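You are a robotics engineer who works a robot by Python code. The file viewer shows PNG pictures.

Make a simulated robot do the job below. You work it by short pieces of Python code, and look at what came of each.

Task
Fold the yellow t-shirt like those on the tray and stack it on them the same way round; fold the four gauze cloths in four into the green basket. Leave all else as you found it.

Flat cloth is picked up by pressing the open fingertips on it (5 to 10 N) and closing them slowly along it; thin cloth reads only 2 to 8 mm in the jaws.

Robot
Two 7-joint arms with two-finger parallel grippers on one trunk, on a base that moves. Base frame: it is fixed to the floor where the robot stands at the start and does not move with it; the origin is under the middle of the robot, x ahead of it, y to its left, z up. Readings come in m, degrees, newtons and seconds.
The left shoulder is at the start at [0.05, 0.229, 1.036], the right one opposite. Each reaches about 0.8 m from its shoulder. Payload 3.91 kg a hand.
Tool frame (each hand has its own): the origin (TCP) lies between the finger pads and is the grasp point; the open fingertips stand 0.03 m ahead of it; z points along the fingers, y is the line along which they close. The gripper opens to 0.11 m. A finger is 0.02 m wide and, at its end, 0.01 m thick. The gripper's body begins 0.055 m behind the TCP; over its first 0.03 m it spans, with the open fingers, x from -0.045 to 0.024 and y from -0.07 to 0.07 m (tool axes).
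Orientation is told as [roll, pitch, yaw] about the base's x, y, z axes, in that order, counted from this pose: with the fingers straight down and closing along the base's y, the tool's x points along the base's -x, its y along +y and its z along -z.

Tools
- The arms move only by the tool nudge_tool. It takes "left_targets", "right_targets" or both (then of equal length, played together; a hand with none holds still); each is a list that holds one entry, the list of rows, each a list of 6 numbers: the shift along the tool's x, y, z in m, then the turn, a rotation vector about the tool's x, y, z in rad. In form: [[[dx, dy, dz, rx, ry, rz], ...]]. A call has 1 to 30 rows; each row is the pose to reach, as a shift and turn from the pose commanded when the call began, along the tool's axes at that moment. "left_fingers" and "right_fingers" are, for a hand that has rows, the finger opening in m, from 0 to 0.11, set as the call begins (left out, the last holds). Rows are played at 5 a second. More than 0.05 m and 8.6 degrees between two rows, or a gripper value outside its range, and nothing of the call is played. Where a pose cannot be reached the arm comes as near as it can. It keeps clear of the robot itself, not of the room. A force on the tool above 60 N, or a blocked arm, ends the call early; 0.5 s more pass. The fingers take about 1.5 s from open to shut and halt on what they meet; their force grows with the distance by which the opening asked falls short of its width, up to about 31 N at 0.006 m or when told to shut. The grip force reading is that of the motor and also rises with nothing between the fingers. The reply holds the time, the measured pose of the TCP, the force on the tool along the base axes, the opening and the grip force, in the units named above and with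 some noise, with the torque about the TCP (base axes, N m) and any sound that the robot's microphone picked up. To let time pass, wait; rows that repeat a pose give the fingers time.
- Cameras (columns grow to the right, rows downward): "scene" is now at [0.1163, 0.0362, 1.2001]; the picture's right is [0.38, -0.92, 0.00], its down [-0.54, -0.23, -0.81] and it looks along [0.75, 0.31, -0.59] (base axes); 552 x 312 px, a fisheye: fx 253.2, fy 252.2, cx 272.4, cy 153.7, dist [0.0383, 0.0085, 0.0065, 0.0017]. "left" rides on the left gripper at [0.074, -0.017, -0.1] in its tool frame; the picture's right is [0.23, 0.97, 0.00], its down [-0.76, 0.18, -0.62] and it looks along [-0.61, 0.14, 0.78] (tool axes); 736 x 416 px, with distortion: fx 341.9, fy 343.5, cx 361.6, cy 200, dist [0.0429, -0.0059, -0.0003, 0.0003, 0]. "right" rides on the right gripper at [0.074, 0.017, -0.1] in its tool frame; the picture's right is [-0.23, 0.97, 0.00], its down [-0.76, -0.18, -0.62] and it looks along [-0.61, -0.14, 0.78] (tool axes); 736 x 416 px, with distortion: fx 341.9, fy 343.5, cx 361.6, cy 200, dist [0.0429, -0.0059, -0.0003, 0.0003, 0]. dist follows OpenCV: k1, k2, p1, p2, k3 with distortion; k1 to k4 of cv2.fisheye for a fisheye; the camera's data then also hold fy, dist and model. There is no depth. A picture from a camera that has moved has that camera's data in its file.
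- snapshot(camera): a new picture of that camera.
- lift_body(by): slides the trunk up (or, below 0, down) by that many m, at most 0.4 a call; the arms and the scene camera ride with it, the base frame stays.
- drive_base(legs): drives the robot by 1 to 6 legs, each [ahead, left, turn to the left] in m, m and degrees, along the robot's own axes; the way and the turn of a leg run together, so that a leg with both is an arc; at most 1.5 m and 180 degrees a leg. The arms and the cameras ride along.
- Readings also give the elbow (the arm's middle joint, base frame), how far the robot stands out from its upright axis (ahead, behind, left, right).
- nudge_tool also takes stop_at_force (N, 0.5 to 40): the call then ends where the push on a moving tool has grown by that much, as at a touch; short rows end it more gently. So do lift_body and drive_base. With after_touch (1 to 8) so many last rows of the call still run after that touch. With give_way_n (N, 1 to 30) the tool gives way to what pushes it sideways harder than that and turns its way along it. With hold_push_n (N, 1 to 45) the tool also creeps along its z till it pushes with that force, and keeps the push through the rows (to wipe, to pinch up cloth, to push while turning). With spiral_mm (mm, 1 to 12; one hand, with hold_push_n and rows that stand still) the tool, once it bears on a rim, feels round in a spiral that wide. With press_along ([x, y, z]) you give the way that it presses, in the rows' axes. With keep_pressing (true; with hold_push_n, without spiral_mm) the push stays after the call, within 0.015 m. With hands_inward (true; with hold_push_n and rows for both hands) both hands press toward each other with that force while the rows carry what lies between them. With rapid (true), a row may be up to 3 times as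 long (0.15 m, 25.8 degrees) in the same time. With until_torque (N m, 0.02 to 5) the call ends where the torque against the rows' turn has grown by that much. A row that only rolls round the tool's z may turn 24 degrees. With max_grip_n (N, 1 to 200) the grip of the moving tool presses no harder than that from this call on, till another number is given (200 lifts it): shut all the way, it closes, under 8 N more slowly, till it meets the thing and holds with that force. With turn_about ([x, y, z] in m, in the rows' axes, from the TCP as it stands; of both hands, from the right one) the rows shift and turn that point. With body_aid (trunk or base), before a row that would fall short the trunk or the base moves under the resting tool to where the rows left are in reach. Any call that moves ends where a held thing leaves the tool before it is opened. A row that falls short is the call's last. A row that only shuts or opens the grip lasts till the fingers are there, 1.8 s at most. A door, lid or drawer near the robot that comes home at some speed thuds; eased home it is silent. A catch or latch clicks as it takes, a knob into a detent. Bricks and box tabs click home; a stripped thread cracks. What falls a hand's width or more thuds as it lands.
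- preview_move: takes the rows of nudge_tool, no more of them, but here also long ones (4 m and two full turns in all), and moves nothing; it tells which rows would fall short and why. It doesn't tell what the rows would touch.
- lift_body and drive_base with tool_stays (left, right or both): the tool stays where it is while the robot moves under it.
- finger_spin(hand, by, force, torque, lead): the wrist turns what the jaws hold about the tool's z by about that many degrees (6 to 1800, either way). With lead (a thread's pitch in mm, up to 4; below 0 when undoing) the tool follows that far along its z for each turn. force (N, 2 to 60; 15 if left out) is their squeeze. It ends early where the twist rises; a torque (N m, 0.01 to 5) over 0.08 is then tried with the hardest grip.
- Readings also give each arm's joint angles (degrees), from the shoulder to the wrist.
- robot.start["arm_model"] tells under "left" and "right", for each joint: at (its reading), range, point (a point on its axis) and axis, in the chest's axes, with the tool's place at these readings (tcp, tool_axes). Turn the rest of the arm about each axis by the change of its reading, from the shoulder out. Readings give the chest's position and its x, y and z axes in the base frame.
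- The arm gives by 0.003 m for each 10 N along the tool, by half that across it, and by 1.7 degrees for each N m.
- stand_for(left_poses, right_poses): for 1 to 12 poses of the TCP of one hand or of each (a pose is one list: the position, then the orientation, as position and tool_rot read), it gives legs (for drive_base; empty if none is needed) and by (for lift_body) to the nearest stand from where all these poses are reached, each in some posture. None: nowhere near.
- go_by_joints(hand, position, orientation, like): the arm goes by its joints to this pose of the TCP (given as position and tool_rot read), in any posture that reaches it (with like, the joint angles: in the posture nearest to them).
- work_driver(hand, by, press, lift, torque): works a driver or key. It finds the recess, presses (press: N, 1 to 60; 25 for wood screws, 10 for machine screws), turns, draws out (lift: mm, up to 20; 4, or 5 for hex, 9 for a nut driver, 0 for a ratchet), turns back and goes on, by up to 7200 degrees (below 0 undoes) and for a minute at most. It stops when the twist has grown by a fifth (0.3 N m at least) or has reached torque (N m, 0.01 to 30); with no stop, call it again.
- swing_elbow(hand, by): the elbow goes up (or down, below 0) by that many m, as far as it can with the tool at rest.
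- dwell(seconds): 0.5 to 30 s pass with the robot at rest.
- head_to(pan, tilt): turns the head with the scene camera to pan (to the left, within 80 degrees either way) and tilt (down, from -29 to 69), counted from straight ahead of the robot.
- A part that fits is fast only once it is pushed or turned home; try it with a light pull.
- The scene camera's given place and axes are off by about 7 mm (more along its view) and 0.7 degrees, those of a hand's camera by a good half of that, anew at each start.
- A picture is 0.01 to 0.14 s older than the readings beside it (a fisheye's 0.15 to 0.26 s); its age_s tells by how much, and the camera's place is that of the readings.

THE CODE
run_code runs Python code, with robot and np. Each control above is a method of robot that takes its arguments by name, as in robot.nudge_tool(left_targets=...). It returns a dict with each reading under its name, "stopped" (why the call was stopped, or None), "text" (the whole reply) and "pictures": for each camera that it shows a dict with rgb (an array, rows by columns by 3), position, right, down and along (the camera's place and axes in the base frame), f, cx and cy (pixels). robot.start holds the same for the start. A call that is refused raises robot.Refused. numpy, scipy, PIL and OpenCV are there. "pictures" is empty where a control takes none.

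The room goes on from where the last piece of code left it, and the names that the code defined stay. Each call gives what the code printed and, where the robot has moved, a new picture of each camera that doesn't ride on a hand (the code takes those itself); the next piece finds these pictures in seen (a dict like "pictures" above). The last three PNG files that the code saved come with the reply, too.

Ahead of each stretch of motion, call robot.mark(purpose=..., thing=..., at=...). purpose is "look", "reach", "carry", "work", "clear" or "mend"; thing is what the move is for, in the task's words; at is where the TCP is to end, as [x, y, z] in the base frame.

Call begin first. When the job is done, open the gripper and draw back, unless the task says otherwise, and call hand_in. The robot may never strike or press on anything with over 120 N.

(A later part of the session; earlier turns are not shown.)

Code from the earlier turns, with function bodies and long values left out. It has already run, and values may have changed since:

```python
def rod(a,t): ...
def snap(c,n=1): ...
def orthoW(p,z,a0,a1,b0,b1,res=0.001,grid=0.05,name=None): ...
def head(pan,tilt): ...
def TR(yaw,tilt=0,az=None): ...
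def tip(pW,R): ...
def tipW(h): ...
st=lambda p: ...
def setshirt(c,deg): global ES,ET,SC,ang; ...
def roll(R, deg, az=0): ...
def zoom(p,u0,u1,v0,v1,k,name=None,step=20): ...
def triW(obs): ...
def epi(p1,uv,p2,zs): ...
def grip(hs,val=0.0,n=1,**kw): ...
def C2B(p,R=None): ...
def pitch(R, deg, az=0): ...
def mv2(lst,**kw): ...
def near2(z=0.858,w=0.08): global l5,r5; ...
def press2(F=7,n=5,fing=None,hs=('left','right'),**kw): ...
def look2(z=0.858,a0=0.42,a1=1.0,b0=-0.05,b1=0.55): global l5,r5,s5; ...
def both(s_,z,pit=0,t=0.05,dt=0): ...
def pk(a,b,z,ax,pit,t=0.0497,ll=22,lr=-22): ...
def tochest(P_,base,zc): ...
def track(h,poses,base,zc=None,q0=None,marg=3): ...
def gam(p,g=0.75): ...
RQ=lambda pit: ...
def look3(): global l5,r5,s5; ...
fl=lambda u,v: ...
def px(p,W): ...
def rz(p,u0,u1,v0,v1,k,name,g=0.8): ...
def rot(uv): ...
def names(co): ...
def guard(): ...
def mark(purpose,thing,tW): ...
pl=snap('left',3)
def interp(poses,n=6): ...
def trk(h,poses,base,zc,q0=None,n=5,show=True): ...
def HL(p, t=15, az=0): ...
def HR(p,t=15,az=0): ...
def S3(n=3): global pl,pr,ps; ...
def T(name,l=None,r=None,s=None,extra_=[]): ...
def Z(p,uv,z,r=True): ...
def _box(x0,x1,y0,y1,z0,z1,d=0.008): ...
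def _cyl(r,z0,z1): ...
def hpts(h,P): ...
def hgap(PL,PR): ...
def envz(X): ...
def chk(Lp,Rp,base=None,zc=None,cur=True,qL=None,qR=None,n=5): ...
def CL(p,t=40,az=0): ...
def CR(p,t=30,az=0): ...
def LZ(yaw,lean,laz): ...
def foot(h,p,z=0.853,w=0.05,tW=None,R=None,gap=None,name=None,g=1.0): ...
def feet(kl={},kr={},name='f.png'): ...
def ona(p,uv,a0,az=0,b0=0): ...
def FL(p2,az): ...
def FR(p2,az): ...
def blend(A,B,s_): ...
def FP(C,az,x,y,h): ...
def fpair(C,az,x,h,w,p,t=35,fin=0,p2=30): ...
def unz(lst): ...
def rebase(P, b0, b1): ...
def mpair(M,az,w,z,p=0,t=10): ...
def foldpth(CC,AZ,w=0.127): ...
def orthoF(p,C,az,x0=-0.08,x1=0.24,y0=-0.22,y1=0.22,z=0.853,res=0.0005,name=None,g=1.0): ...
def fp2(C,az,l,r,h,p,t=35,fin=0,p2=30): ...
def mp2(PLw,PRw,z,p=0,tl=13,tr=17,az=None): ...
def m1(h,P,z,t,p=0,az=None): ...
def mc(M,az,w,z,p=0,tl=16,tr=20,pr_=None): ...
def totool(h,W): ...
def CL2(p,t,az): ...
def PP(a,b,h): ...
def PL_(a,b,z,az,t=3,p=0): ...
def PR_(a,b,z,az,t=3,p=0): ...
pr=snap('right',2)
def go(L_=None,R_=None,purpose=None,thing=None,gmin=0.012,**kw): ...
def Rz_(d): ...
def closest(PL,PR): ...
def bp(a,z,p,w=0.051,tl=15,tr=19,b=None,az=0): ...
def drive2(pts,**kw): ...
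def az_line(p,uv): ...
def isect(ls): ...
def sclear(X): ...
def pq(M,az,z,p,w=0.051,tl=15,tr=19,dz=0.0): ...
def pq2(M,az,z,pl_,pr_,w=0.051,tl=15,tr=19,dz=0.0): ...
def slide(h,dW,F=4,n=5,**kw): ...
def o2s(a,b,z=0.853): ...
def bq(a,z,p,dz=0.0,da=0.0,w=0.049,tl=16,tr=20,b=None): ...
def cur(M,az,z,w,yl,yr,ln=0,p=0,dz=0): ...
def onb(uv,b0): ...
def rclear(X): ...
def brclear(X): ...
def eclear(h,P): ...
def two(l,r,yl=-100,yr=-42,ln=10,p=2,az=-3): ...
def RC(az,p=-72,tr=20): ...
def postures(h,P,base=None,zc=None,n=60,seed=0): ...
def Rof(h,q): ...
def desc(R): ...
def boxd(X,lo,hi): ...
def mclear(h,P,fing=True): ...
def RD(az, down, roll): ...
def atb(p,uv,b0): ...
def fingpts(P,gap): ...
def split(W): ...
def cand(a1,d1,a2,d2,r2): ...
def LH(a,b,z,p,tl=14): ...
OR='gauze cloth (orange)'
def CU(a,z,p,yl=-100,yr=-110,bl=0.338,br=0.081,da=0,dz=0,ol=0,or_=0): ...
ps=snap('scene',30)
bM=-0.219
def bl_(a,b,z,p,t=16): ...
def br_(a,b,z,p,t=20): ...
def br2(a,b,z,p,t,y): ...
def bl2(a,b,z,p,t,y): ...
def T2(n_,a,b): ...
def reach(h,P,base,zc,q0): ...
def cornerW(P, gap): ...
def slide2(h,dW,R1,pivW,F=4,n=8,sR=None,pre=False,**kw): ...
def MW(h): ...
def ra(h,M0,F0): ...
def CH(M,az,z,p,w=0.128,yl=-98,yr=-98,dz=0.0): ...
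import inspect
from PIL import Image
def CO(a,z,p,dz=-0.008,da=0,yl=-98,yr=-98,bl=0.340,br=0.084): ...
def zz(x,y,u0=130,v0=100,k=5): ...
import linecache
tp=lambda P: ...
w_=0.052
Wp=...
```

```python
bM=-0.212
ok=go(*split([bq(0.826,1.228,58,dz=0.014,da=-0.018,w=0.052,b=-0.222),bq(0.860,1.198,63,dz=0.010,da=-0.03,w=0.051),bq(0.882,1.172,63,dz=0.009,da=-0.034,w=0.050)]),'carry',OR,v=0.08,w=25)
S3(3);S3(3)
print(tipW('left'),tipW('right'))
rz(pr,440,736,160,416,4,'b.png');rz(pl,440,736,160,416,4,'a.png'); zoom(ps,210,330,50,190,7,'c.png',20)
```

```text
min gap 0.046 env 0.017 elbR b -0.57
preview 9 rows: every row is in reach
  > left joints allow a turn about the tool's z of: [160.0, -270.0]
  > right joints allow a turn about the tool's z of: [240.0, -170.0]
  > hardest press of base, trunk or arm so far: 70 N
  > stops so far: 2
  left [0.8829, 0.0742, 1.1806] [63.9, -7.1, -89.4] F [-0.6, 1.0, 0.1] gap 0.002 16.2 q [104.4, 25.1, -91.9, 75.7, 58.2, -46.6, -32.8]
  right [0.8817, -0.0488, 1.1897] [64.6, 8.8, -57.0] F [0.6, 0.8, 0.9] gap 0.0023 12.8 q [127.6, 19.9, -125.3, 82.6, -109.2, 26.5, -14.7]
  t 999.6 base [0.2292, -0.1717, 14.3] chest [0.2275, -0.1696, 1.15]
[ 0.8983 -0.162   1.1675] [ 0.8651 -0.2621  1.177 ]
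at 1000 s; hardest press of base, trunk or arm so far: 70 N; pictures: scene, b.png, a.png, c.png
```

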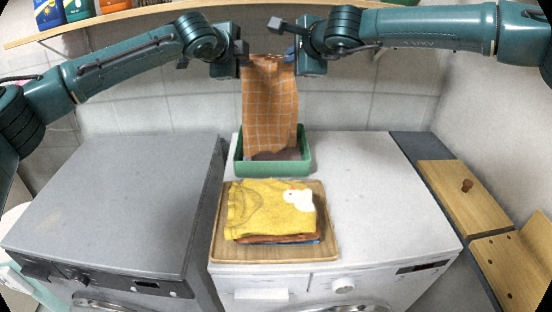

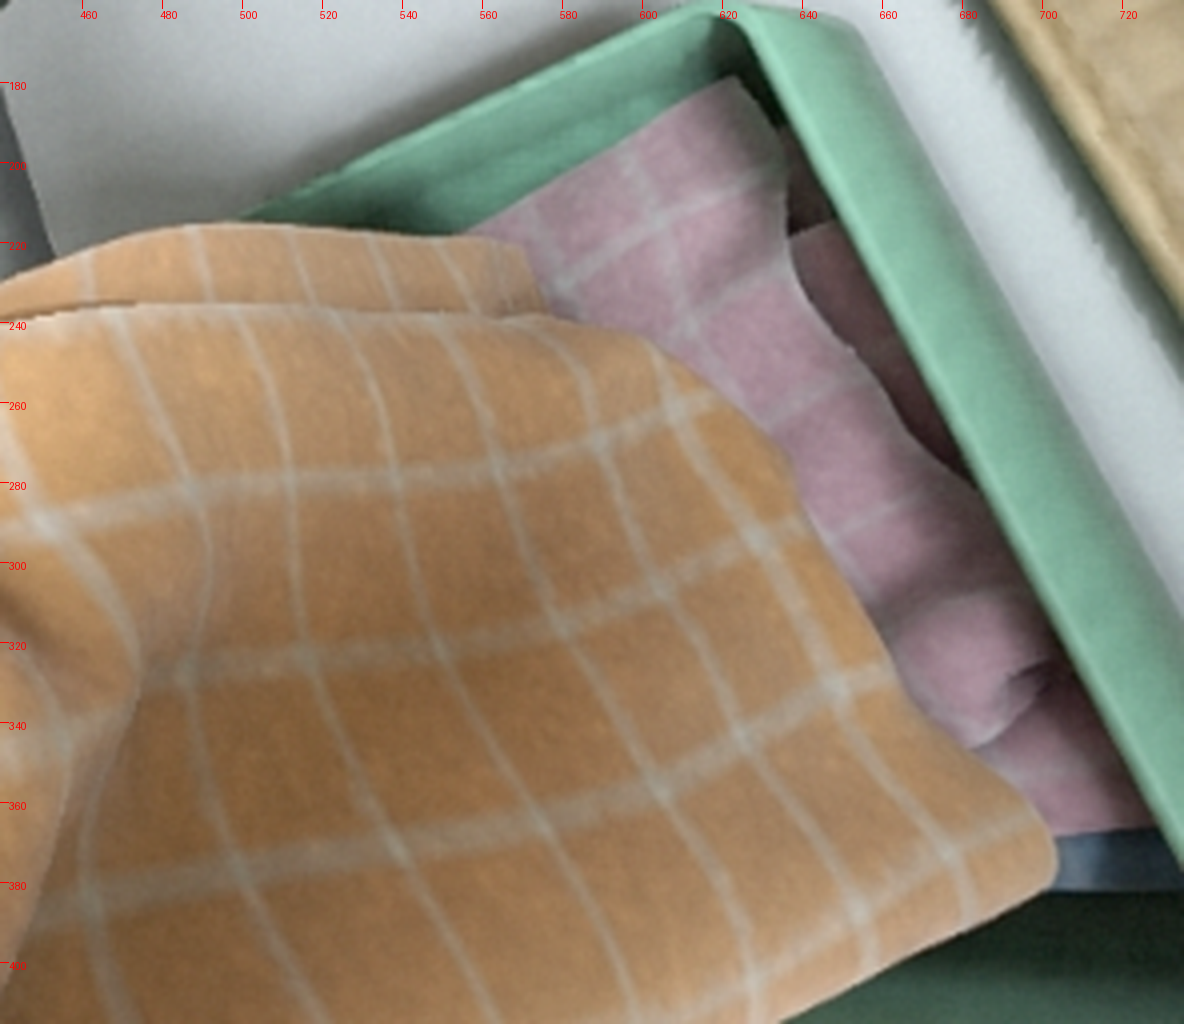

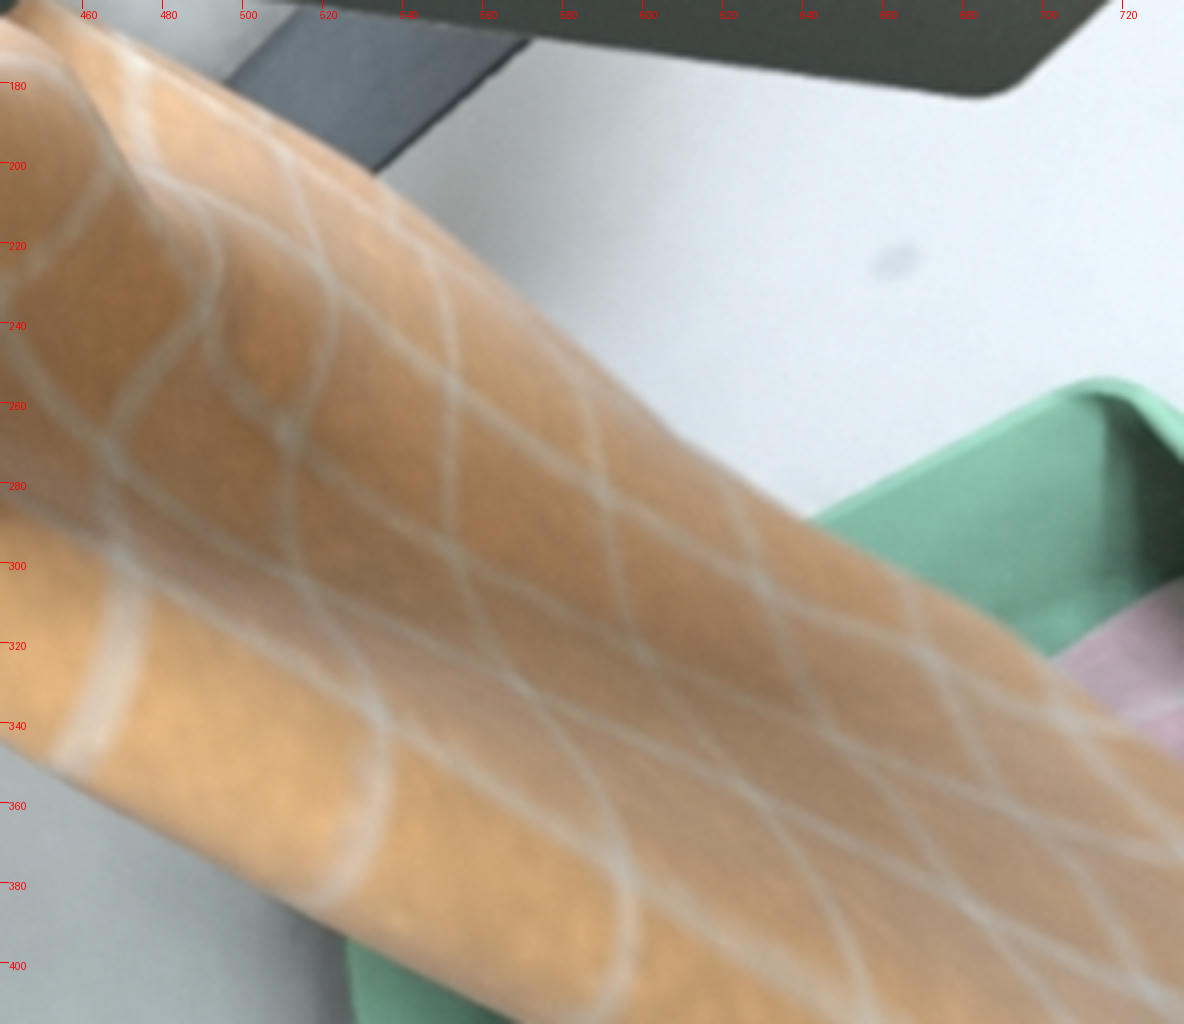

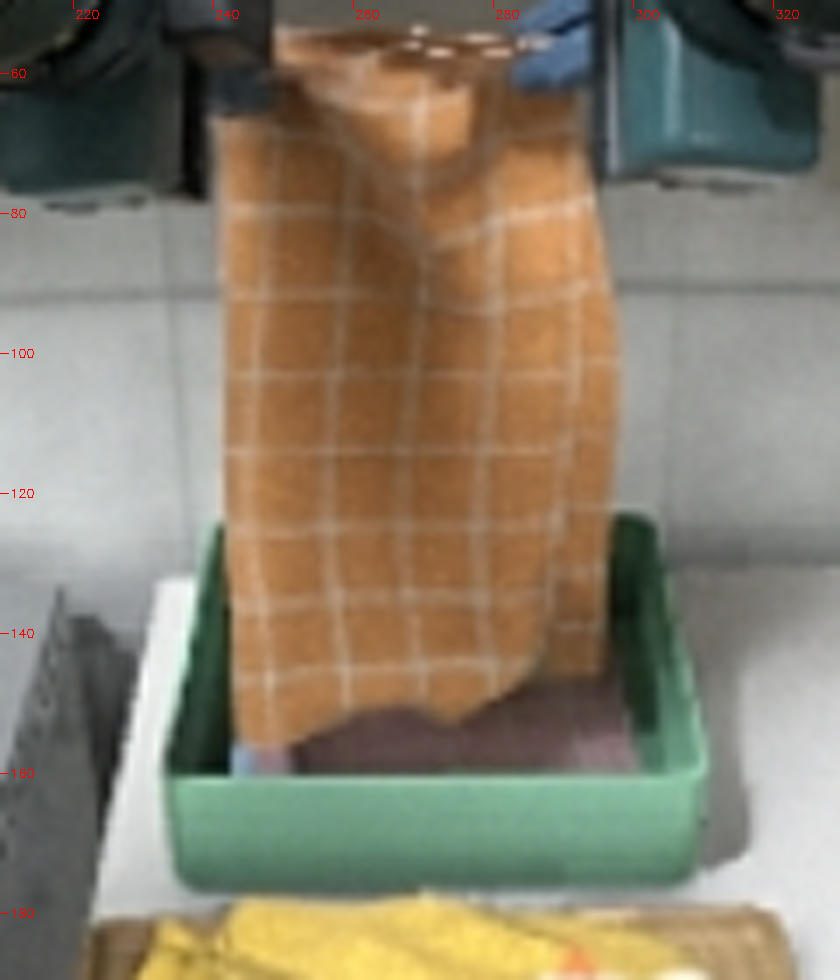

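```python
T('fold bottom',r=(703,378),s=(243.5,155))
T('c4 end',r=(698,363),s=(248.5,156))
T('c3 end',r=(662,327),s=(259.5,152))
T('c2 end',r=(641,289),s=(270,151))
T('c1 end',r=(618,258),s=(280.5,149.5))
T('near l9 edge',r=(602,244),s=(286.5,143.5))
T('l9 c2',r=(628,294),s=(269.5,145))
T('far corner',r=(570,222),s=(295.3,146))
T('far l9 edge',r=(562,219),s=(295.6,139))
print('rim',Z(ps,(233.5,160.5),0.909,False),Z(ps,(309.5,159.5),0.909,False))
print('pink', Z(pr,(623,178),0.872),Z(pr,(704,368),0.868),Z(pr,(665,268),0.872))
```

```text
fold bottom [ 0.8635 -0.1518  0.9172] [0.004, 0.004]
c4 end [ 0.8626 -0.1635  0.915 ] [0.002, 0.002]
c3 end [ 0.8706 -0.1924  0.9231] [0.0008, 0.0008]
c2 end [ 0.8716 -0.2216  0.9256] [0.0013, 0.0013]
c1 end [ 0.8768 -0.2495  0.927 ] [0.0004, 0.0004]
near l9 edge [ 0.8748 -0.2638  0.9478] [0.0011, 0.0011]
l9 c2 [ 0.8743 -0.2204  0.9434] [0.0013, 0.0013]
far corner [ 0.9048 -0.2925  0.9201] [0.0, 0.0]
far l9 edge [ 0.896  -0.2919  0.9492] [0.0007, 0.0007]
rim [ 0.8509 -0.121   0.909 ] [ 0.8541 -0.328   0.909 ]
pink [ 0.8668 -0.3224  0.872 ] [ 0.8767 -0.1517  0.868 ] [ 0.8683 -0.2344  0.872 ]
at 1000 s; hardest press of base, trunk or arm so far: 70 N; pictures: none, as the robot has not moved
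```

```python
def bq2(a,z,p,az=0,dz=0.0,da=0.0,w=0.05,tl=16,tr=20,b=None):
    b=bM if b is None else b
    Rz_=rod(np.array([0,0,1.]),np.radians(az)); c_=np.array([a,b,0.])
    pL=c_+Rz_@np.array([-da/2,w,z-dz/2]); pR=c_+Rz_@np.array([da/2,-w,z+dz/2])
    return tip(list(pL),Rz_@pitch(TR(-90,tl),p,0)),tip(list(pR),Rz_@pitch(TR(-90,-tr),p,0))
bM=-0.221
Wp=[bq2(0.884,1.155,62,-7,dz=0.007,da=-0.03),bq2(0.885,1.134,61,-11,dz=0.006,da=-0.028)]
chk(*split(Wp))
ok=go(*split(Wp),'work',OR,v=0.05,w=20)
S3(3);S3(3)
print(tipW('left'),tipW('right'))
rz(pr,440,736,130,416,4,'b.png'); zoom(ps,210,330,50,190,7,'c.png',20)
```

```text
0 L 0.000 [104, 26, -92, 76, 58, -47, -33] R 0.000 [128, 19, -125, 83, -109, 27, -14] elbR b -0.54 z 1.32 elbL z 1.22 gap 0.046 env 0.027 0.033
1 L 0.000 [102, 25, -91, 72, 67, -41, -45] R 0.000 [127, 18, -125, 85, -117, 34, -2] elbR b -0.54 z 1.32 elbL z 1.21 gap 0.044 env 0.028 0.037
2 L 0.000 [100, 26, -91, 70, 73, -37, -54] R 0.000 [125, 16, -125, 85, -121, 39, 5] elbR b -0.53 z 1.31 elbL z 1.20 gap 0.044 env 0.034 0.055
min gap 0.044 env 0.027 elbR b -0.54
preview 6 rows: every row is in reach
  > left joints allow a turn about the tool's z of: [120.0, -280.0]
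  > right joints allow a turn about the tool's z of: [220.0, -190.0]
  > hardest press of base, trunk or arm so far: 70 N
  > stops so far: 2
  left [0.8976, 0.0695, 1.1449] [62.0, -7.7, -100.2] F [-0.6, 0.9, -0.1] gap 0.002 16.5 q [99.2, 24.9, -89.9, 69.4, 72.7, -37.8, -54.4]
  right [0.8771, -0.05, 1.1501] [62.5, 9.7, -68.8] F [0.7, 1.3, 0.8] gap 0.0023 12.7 q [124.7, 16.7, -124.8, 85.5, -121.1, 39.1, 4.6]
  t 1002.0 base [0.2292, -0.1718, 14.3] chest [0.2276, -0.1697, 1.15]
[ 0.9088 -0.175   1.1309] [ 0.8614 -0.2671  1.1364]
at 1002 s; hardest press of base, trunk or arm so far: 70 N; pictures: scene, b.png, c.png
```

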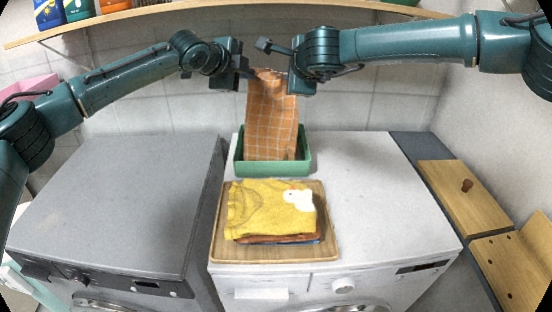

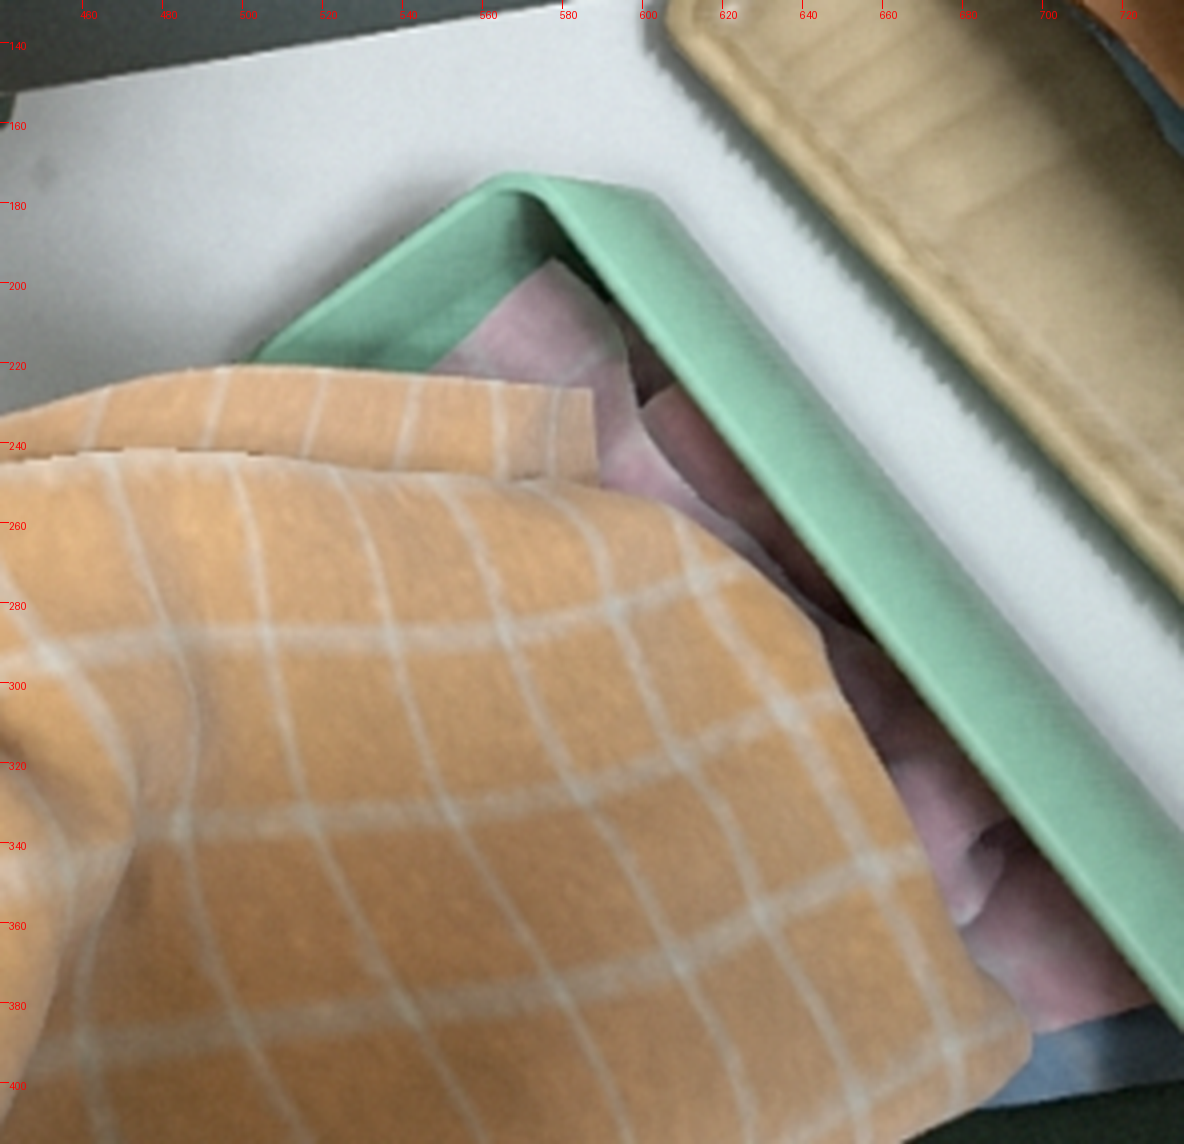

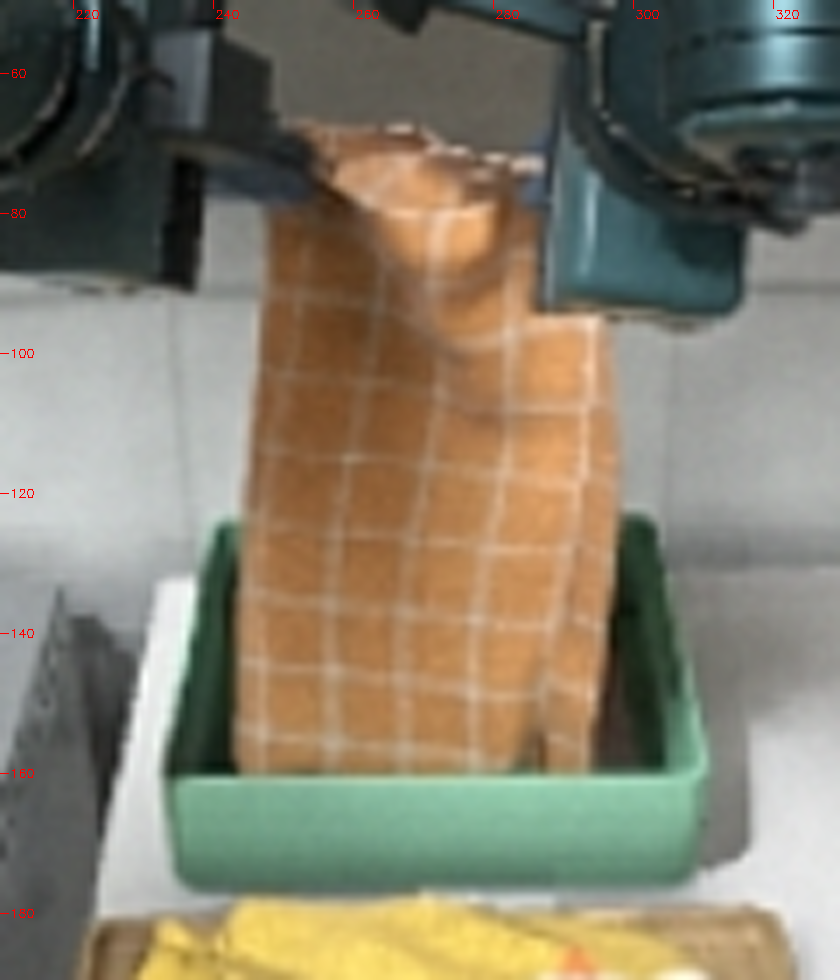

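```python
T('l9 c4',r=(677,392),s=(246.5,155))
T('l9 c2',r=(636,307),s=(267,156.3))
T('l9 c1',r=(613,275),s=(277.3,157.3))
T('far l9 edge',r=(579,226),s=(294,158))
T('far l8 edge',r=(564,225),s=(295,148.5))
for z_ in (0.875,0.885): print(z_,'fold',Z(pr,(697,393),z_),'far',Z(pr,(587,226),z_),'c1',Z(pr,(624,271),z_+0.008))
```

```text
l9 c4 [ 0.8799 -0.1566  0.9061] [0.0025, 0.0025]
l9 c2 [ 0.8673 -0.2143  0.911 ] [0.0023, 0.0023]
l9 c1 [ 0.8694 -0.2417  0.906 ] [0.0013, 0.0013]
far l9 edge [ 0.8704 -0.2881  0.9028] [0.0011, 0.0011]
far l8 edge [ 0.8663 -0.288   0.9373] [0.0003, 0.0003]
0.875 fold [ 0.8811 -0.1506  0.875 ] far [ 0.8755 -0.2917  0.875 ] c1 [ 0.8693 -0.2441  0.883 ]
0.885 fold [ 0.8772 -0.1526  0.885 ] far [ 0.8718 -0.2896  0.885 ] c1 [ 0.8657 -0.2434  0.893 ]
at 1002 s; hardest press of base, trunk or arm so far: 70 N; pictures: none, as the robot has not moved
```

```python
Wp=[bq2(0.902,1.121,60,-10,dz=0.005,da=-0.025),bq2(0.935,1.104,60,-6,dz=0.004,da=-0.018,w=0.051),bq2(0.962,1.08,61,-3,dz=0.002,da=-0.012,w=0.051)]
ok=go(*split(Wp),'work',OR,v=0.05,w=20)
S3(3)
print(tipW('left'),tipW('right'))
rz(pr,400,736,100,416,3,'b.png');rz(pl,400,736,100,416,3,'a.png'); zoom(ps,210,330,60,190,7,'c.png',20)
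```

```text
min gap 0.043 env 0.043 elbR b -0.53
preview 12 rows: every row is in reach
  > left joints allow a turn about the tool's z of: [120.0, -280.0]
  > right joints allow a turn about the tool's z of: [250.0, -140.0]
  > hardest press of base, trunk or arm so far: 70 N
  > stops so far: 2
  left [0.9555, 0.0864, 1.0927] [61.5, -7.7, -92.4] F [-0.6, 0.9, 0.0] gap 0.002 16.3 q [93.6, 13.6, -90.9, 48.7, 69.6, -33.3, -54.8]
  right [0.9697, -0.0344, 1.0944] [62.3, 9.6, -60.7] F [0.5, 0.8, 0.9] gap 0.0023 13.0 q [107.8, 11.4, -121.8, 56.4, -102.8, 21.9, -29.9]
  t 1005.2 base [0.2292, -0.1717, 14.3] chest [0.2279, -0.1698, 1.1509]
[ 0.9705 -0.1702  1.0785] [ 0.9539 -0.2721  1.0807]
at 1005 s; hardest press of base, trunk or arm so far: 70 N; pictures: scene, b.png, a.png, c.png
```

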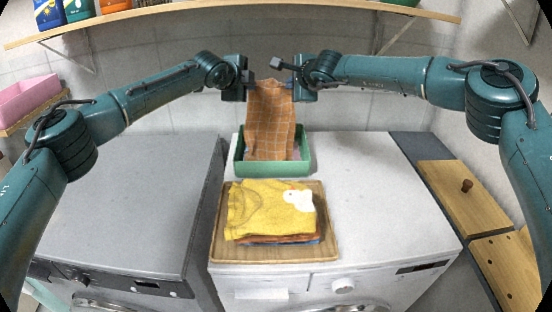

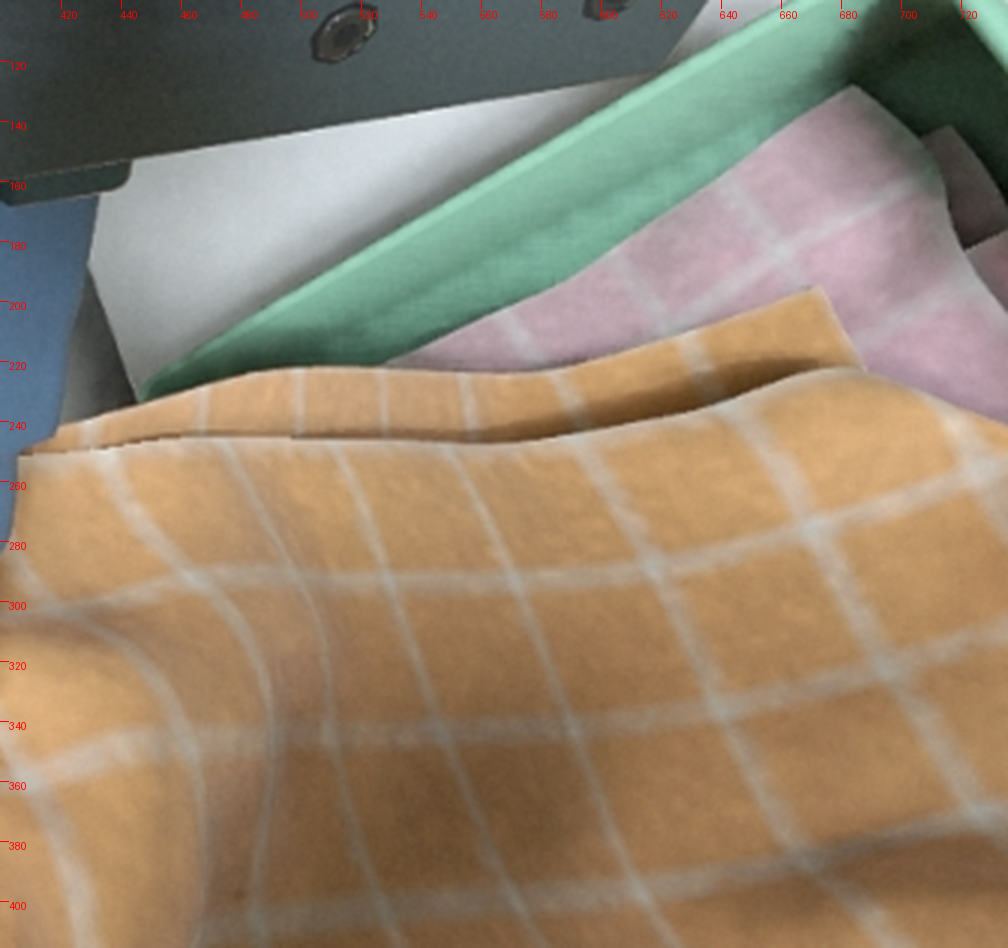

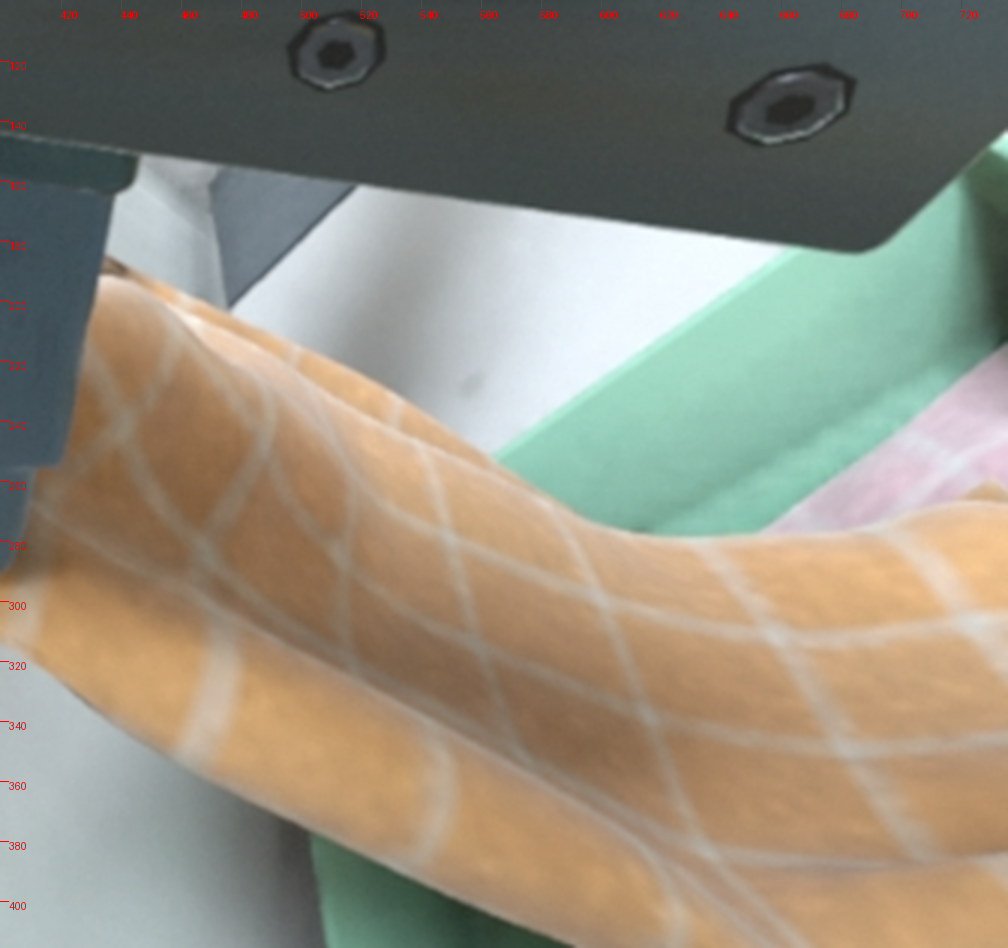

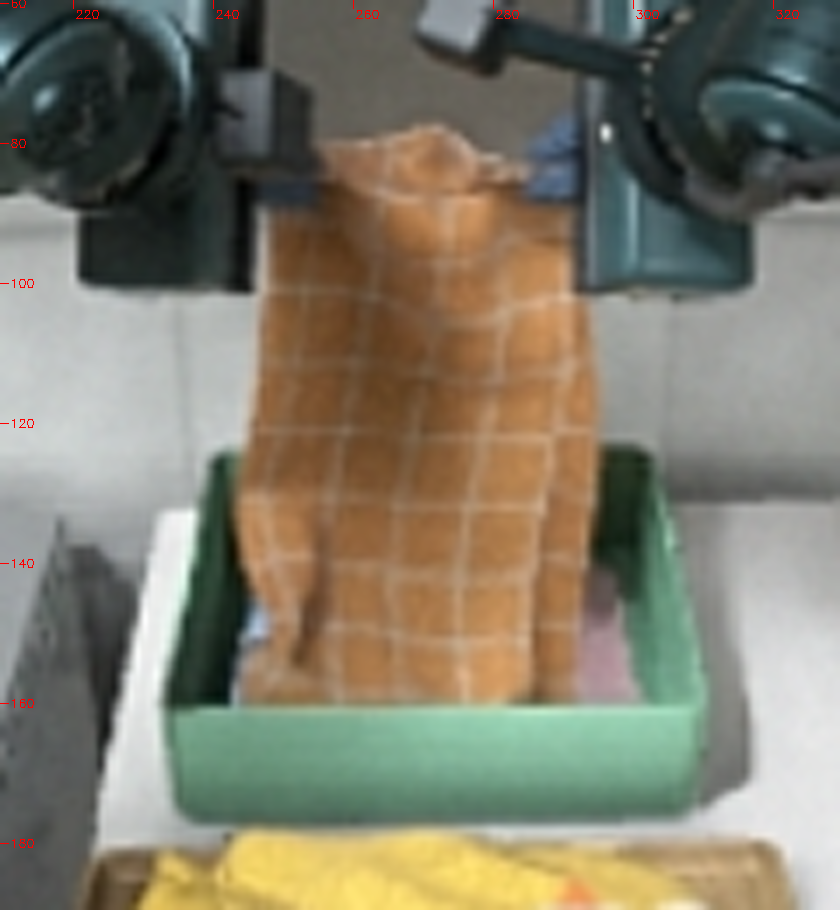

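```python
T('far corner',r=(673,195),l=(727,260))
T('near l8 edge',r=(641,236),l=(692,275))
T('near l8 c1',r=(669,276),l=(722,308))
T('near l7 c1',r=(617,290),l=(657,311))
T('near l7 c2',r=(638,337),l=(680,348))
T('near l8 c2',r=(693,322),s=(266,159.5))
T('near l7 c2 s',r=(638,337),s=(265.5,151))
T('near l7 c1 s',r=(617,290),s=(276,151.5))
print('near l9 edge',Z(pr,(712,231),0.878),'c1',Z(pr,(724,256),0.878))
a=orthoW(pr,0.876,0.83,1.06,-0.33,-0.11,res=0.0003,grid=0.05); Image.fromarray(a).save('b.png')
ps=snap('scene',30); zoom(ps,230,310,110,170,12,'c.png',10)
```

```text
far corner [ 0.8948 -0.2862  0.8639] [0.0011, 0.0011]
near l8 edge [ 0.9132 -0.2649  0.8901] [0.0027, 0.0027]
near l8 c1 [ 0.9122 -0.2374  0.8888] [0.0017, 0.0017]
near l7 c1 [ 0.9353 -0.2368  0.9083] [0.0016, 0.0016]
near l7 c2 [ 0.9352 -0.2085  0.912 ] [0.0018, 0.0018]
near l8 c2 [ 0.9235 -0.2071  0.8597] [0.0005, 0.0005]
near l7 c2 s [ 0.9534 -0.2046  0.8709] [0.0012, 0.0012]
near l7 c1 s [ 0.9522 -0.2374  0.8695] [0.0011, 0.0011]
near l9 edge [ 0.8865 -0.2565  0.878 ] c1 [ 0.8882 -0.2412  0.878 ]
at 1005 s; hardest press of base, trunk or arm so far: 70 N; pictures: b.png, c.png
```

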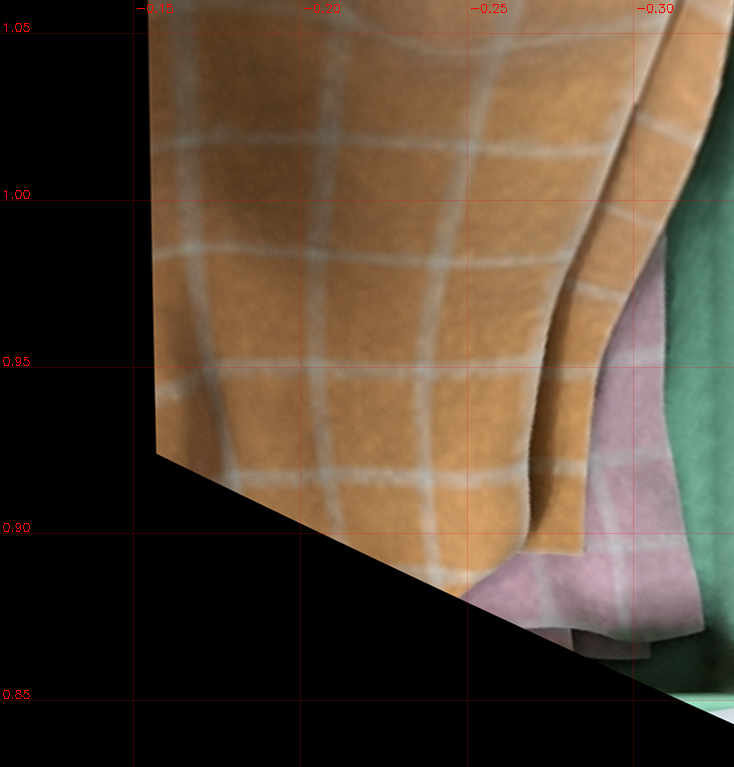

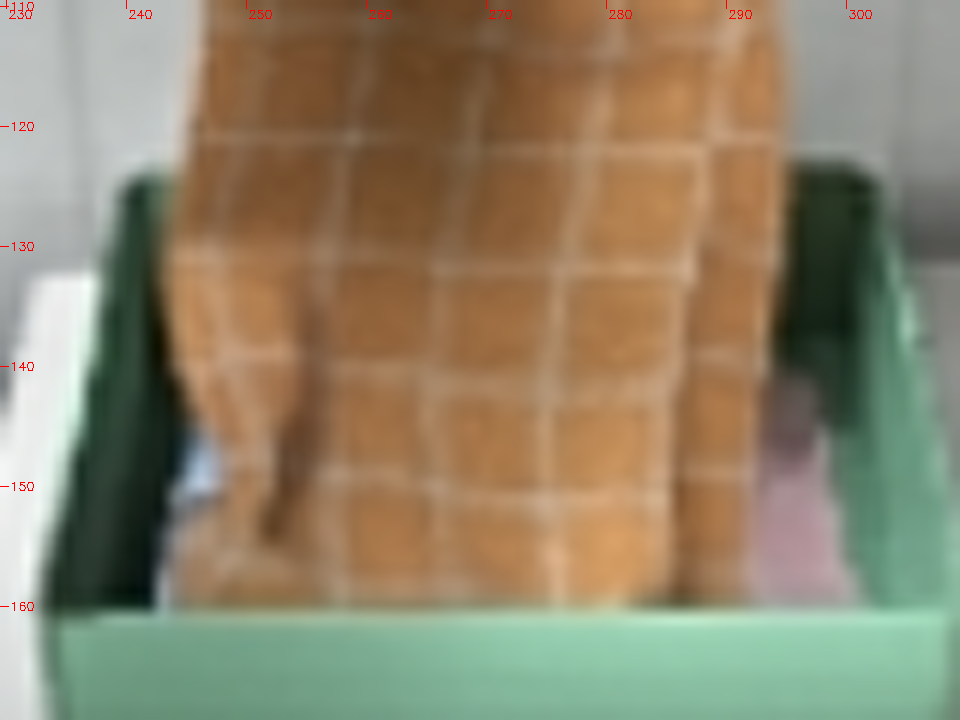

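```python
Wp=[bq2(0.987,1.056,63,-1,dz=0.0,da=-0.012,w=0.051),bq2(1.002,1.026,65,0,dz=0.0,da=-0.008,w=0.051),bq2(1.007,1.002,67,0,dz=0.0,da=-0.004,w=0.0515)]
ok=go(*split(Wp),'work',OR,v=0.05,w=20)
S3(3)
print(tipW('left'),tipW('right'))
rz(pr,330,736,60,416,3,'b.png');rz(pl,330,736,100,416,3,'a.png'); zoom(ps,210,330,70,190,8,'c.png',20)
```

```text
min gap 0.043 env 0.054 elbR b -0.50
preview 11 rows: every row is in reach
  > left joints allow a turn about the tool's z of: [130.0, -300.0]
  > right joints allow a turn about the tool's z of: [310.0, -100.0]
  > hardest press of base, trunk or arm so far: 70 N
  > stops so far: 2
  left [0.9911, 0.0943, 1.0132] [68.1, -6.3, -90.0] F [-0.5, 1.0, 0.0] gap 0.002 15.7 q [83.9, 3.4, -91.7, 28.8, 61.5, -17.5, -53.8]
  right [1.0182, -0.0234, 1.0125] [68.2, 7.6, -56.5] F [0.5, 0.9, 0.6] gap 0.0023 13.0 q [87.7, 2.7, -108.4, 27.8, -84.0, 11.2, -71.9]
  t 1007.8 base [0.2292, -0.1717, 14.3] chest [0.2279, -0.1698, 1.151]
[ 1.0089 -0.1703  1.0021] [ 1.0044 -0.2724  1.0015]
at 1008 s; hardest press of base, trunk or arm so far: 70 N; pictures: scene, b.png, a.png, c.png
```

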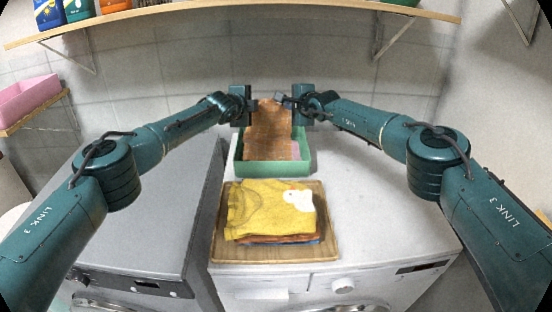

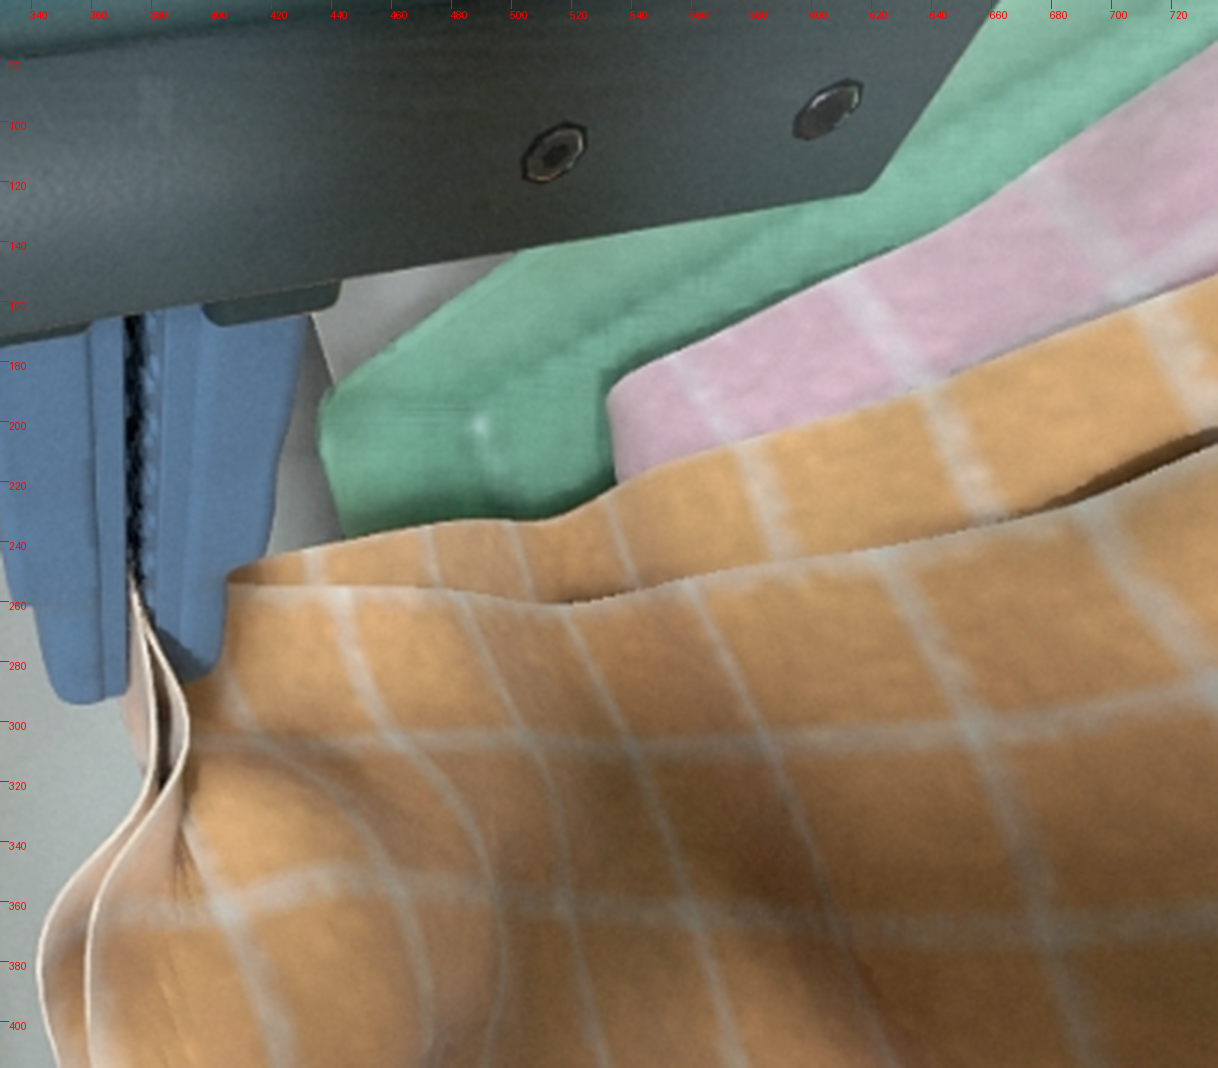

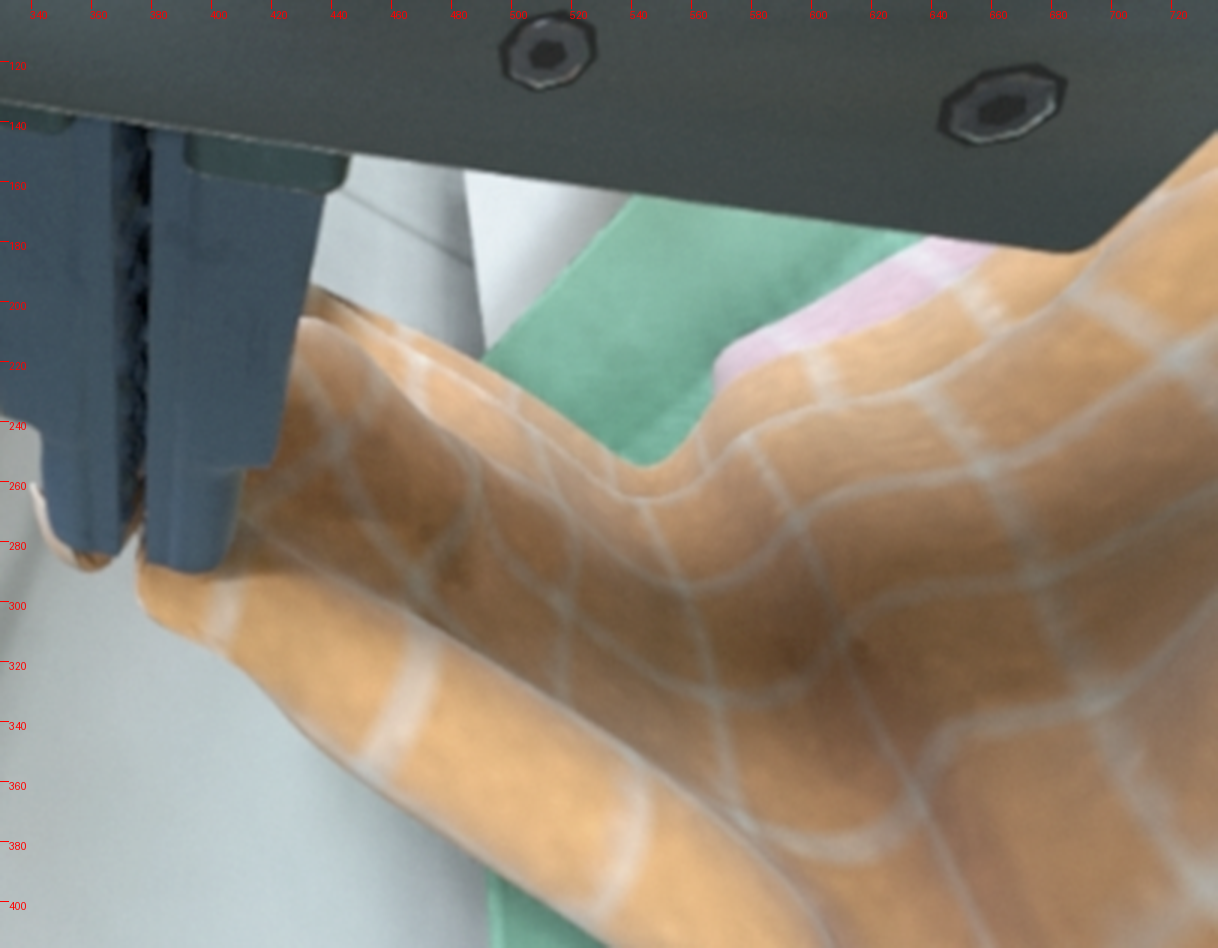

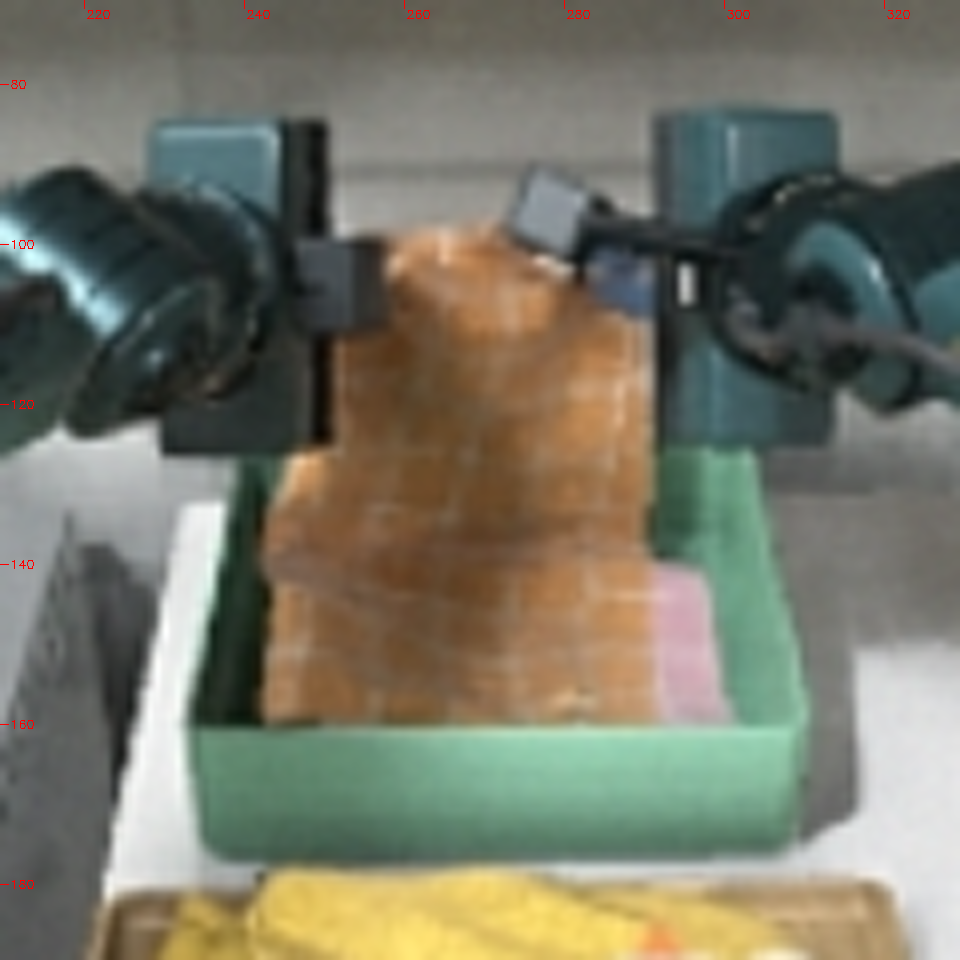

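```python
T('A c1',r=(461,306),l=(490,238))
T('B edge',r=(481,258),l=(506,243))
T('B c1',r=(504,307),l=(517,268))
T('C edge',r=(516,263),l=(541,267))
T('C c1',r=(541,309),l=(556,294))
T('D edge',r=(556,254),l=(576,245))
T('D c1',r=(585,309),l=(593,273))
T('D c2',r=(607,368),l=(609,312))
T('E edge',r=(621,245),l=(635,230))
T('E c1',r=(653,301),l=(657,255))
T('E c2',r=(678,369),l=(673,293))
T('F edge',r=(692,226),l=(685,198))
T('F c1',r=(732,289),l=(718,218))
T('far E',r=(575,207),l=(599,218))
T('far F',r=(637,189),l=(648,195))
T('far D',r=(530,226),l=(561,243))
print(Z(pr,(708,162),0.868))
```

```text
A c1 [ 1.0188 -0.2491  0.9378] [0.0068, 0.0068]
B edge [ 1.0275 -0.2743  0.9098] [0.0019, 0.0019]
B c1 [ 1.0222 -0.2434  0.9093] [0.0022, 0.0022]
C edge [ 1.0269 -0.2679  0.8811] [0.0017, 0.0017]
C c1 [ 1.0208 -0.2374  0.8813] [0.0016, 0.0016]
D edge [ 0.9987 -0.2661  0.8792] [0.0023, 0.0023]
D c1 [ 0.9937 -0.2338  0.8816] [0.002, 0.002]
D c2 [ 0.9936 -0.2044  0.8829] [0.0023, 0.0023]
E edge [ 0.9703 -0.2619  0.8658] [0.0027, 0.0027]
E c1 [ 0.9662 -0.2321  0.87  ] [0.0024, 0.0024]
E c2 [ 0.9669 -0.2024  0.8758] [0.0019, 0.0019]
F edge [ 0.9412 -0.2619  0.8633] [0.0019, 0.0019]
F c1 [ 0.9371 -0.2324  0.8687] [0.0026, 0.0026]
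far E [ 0.984  -0.2898  0.8674] [0.0025, 0.0025]
far F [ 0.9551 -0.2878  0.8596] [0.0023, 0.0023]
far D [ 1.0134 -0.2886  0.8718] [0.0024, 0.0024]
[ 0.9261 -0.2863  0.868 ]
at 1008 s; hardest press of base, trunk or arm so far: 70 N; pictures: none, as the robot has not moved
```

```python
bM=-0.221
Wp=[bq2(0.994,0.984,61,0,dz=0.005,da=-0.006,w=0.0515),bq2(0.966,0.959,49,0,dz=0.006,da=-0.01,w=0.0515),bq2(0.940,0.930,37,0,dz=0.005,da=-0.012,w=0.0515)]
ok=go(*split(Wp),'work',OR,v=0.05,w=25)
S3(3)
print(tipW('left'),tipW('right'))
rz(pr,200,736,100,416,2,'b.png');rz(pl,200,736,100,416,2,'a.png')
a=orthoW(pr,0.875,0.84,1.06,-0.33,-0.11,res=0.0003,grid=0.05); b=orthoW(pl,0.875,0.84,1.06,-0.33,-0.11,res=0.0003,grid=0.05); Image.fromarray(np.hstack([b,a])).save('c.png')
```

```text
min gap 0.043 env 0.034 elbR b -0.47
preview 10 rows: every row is in reach
  > left joints allow a turn about the tool's z of: [100.0, -240.0]
  > right joints allow a turn about the tool's z of: [250.0, -100.0]
  > hardest press of base, trunk or arm so far: 70 N
  > stops so far: 2
  left [0.9394, 0.0824, 0.9512] [38.3, -12.7, -85.2] F [-0.5, 1.0, 0.2] gap 0.002 16.2 q [84.3, 2.0, -87.1, 25.5, 86.6, -46.0, -72.3]
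  right [0.9586, -0.0389, 0.9555] [38.8, 15.9, -62.8] F [-0.2, 0.5, 0.2] gap 0.0023 12.4 q [89.3, 5.7, -104.7, 33.9, -73.7, 39.9, -72.0]
  t 1010.3 base [0.2292, -0.1717, 14.3] chest [0.2281, -0.1697, 1.1489]
[ 0.9467 -0.1686  0.9282] [ 0.9338 -0.2722  0.933 ]
at 1010 s; hardest press of base, trunk or arm so far: 70 N; pictures: scene, b.png, a.png, c.png
```

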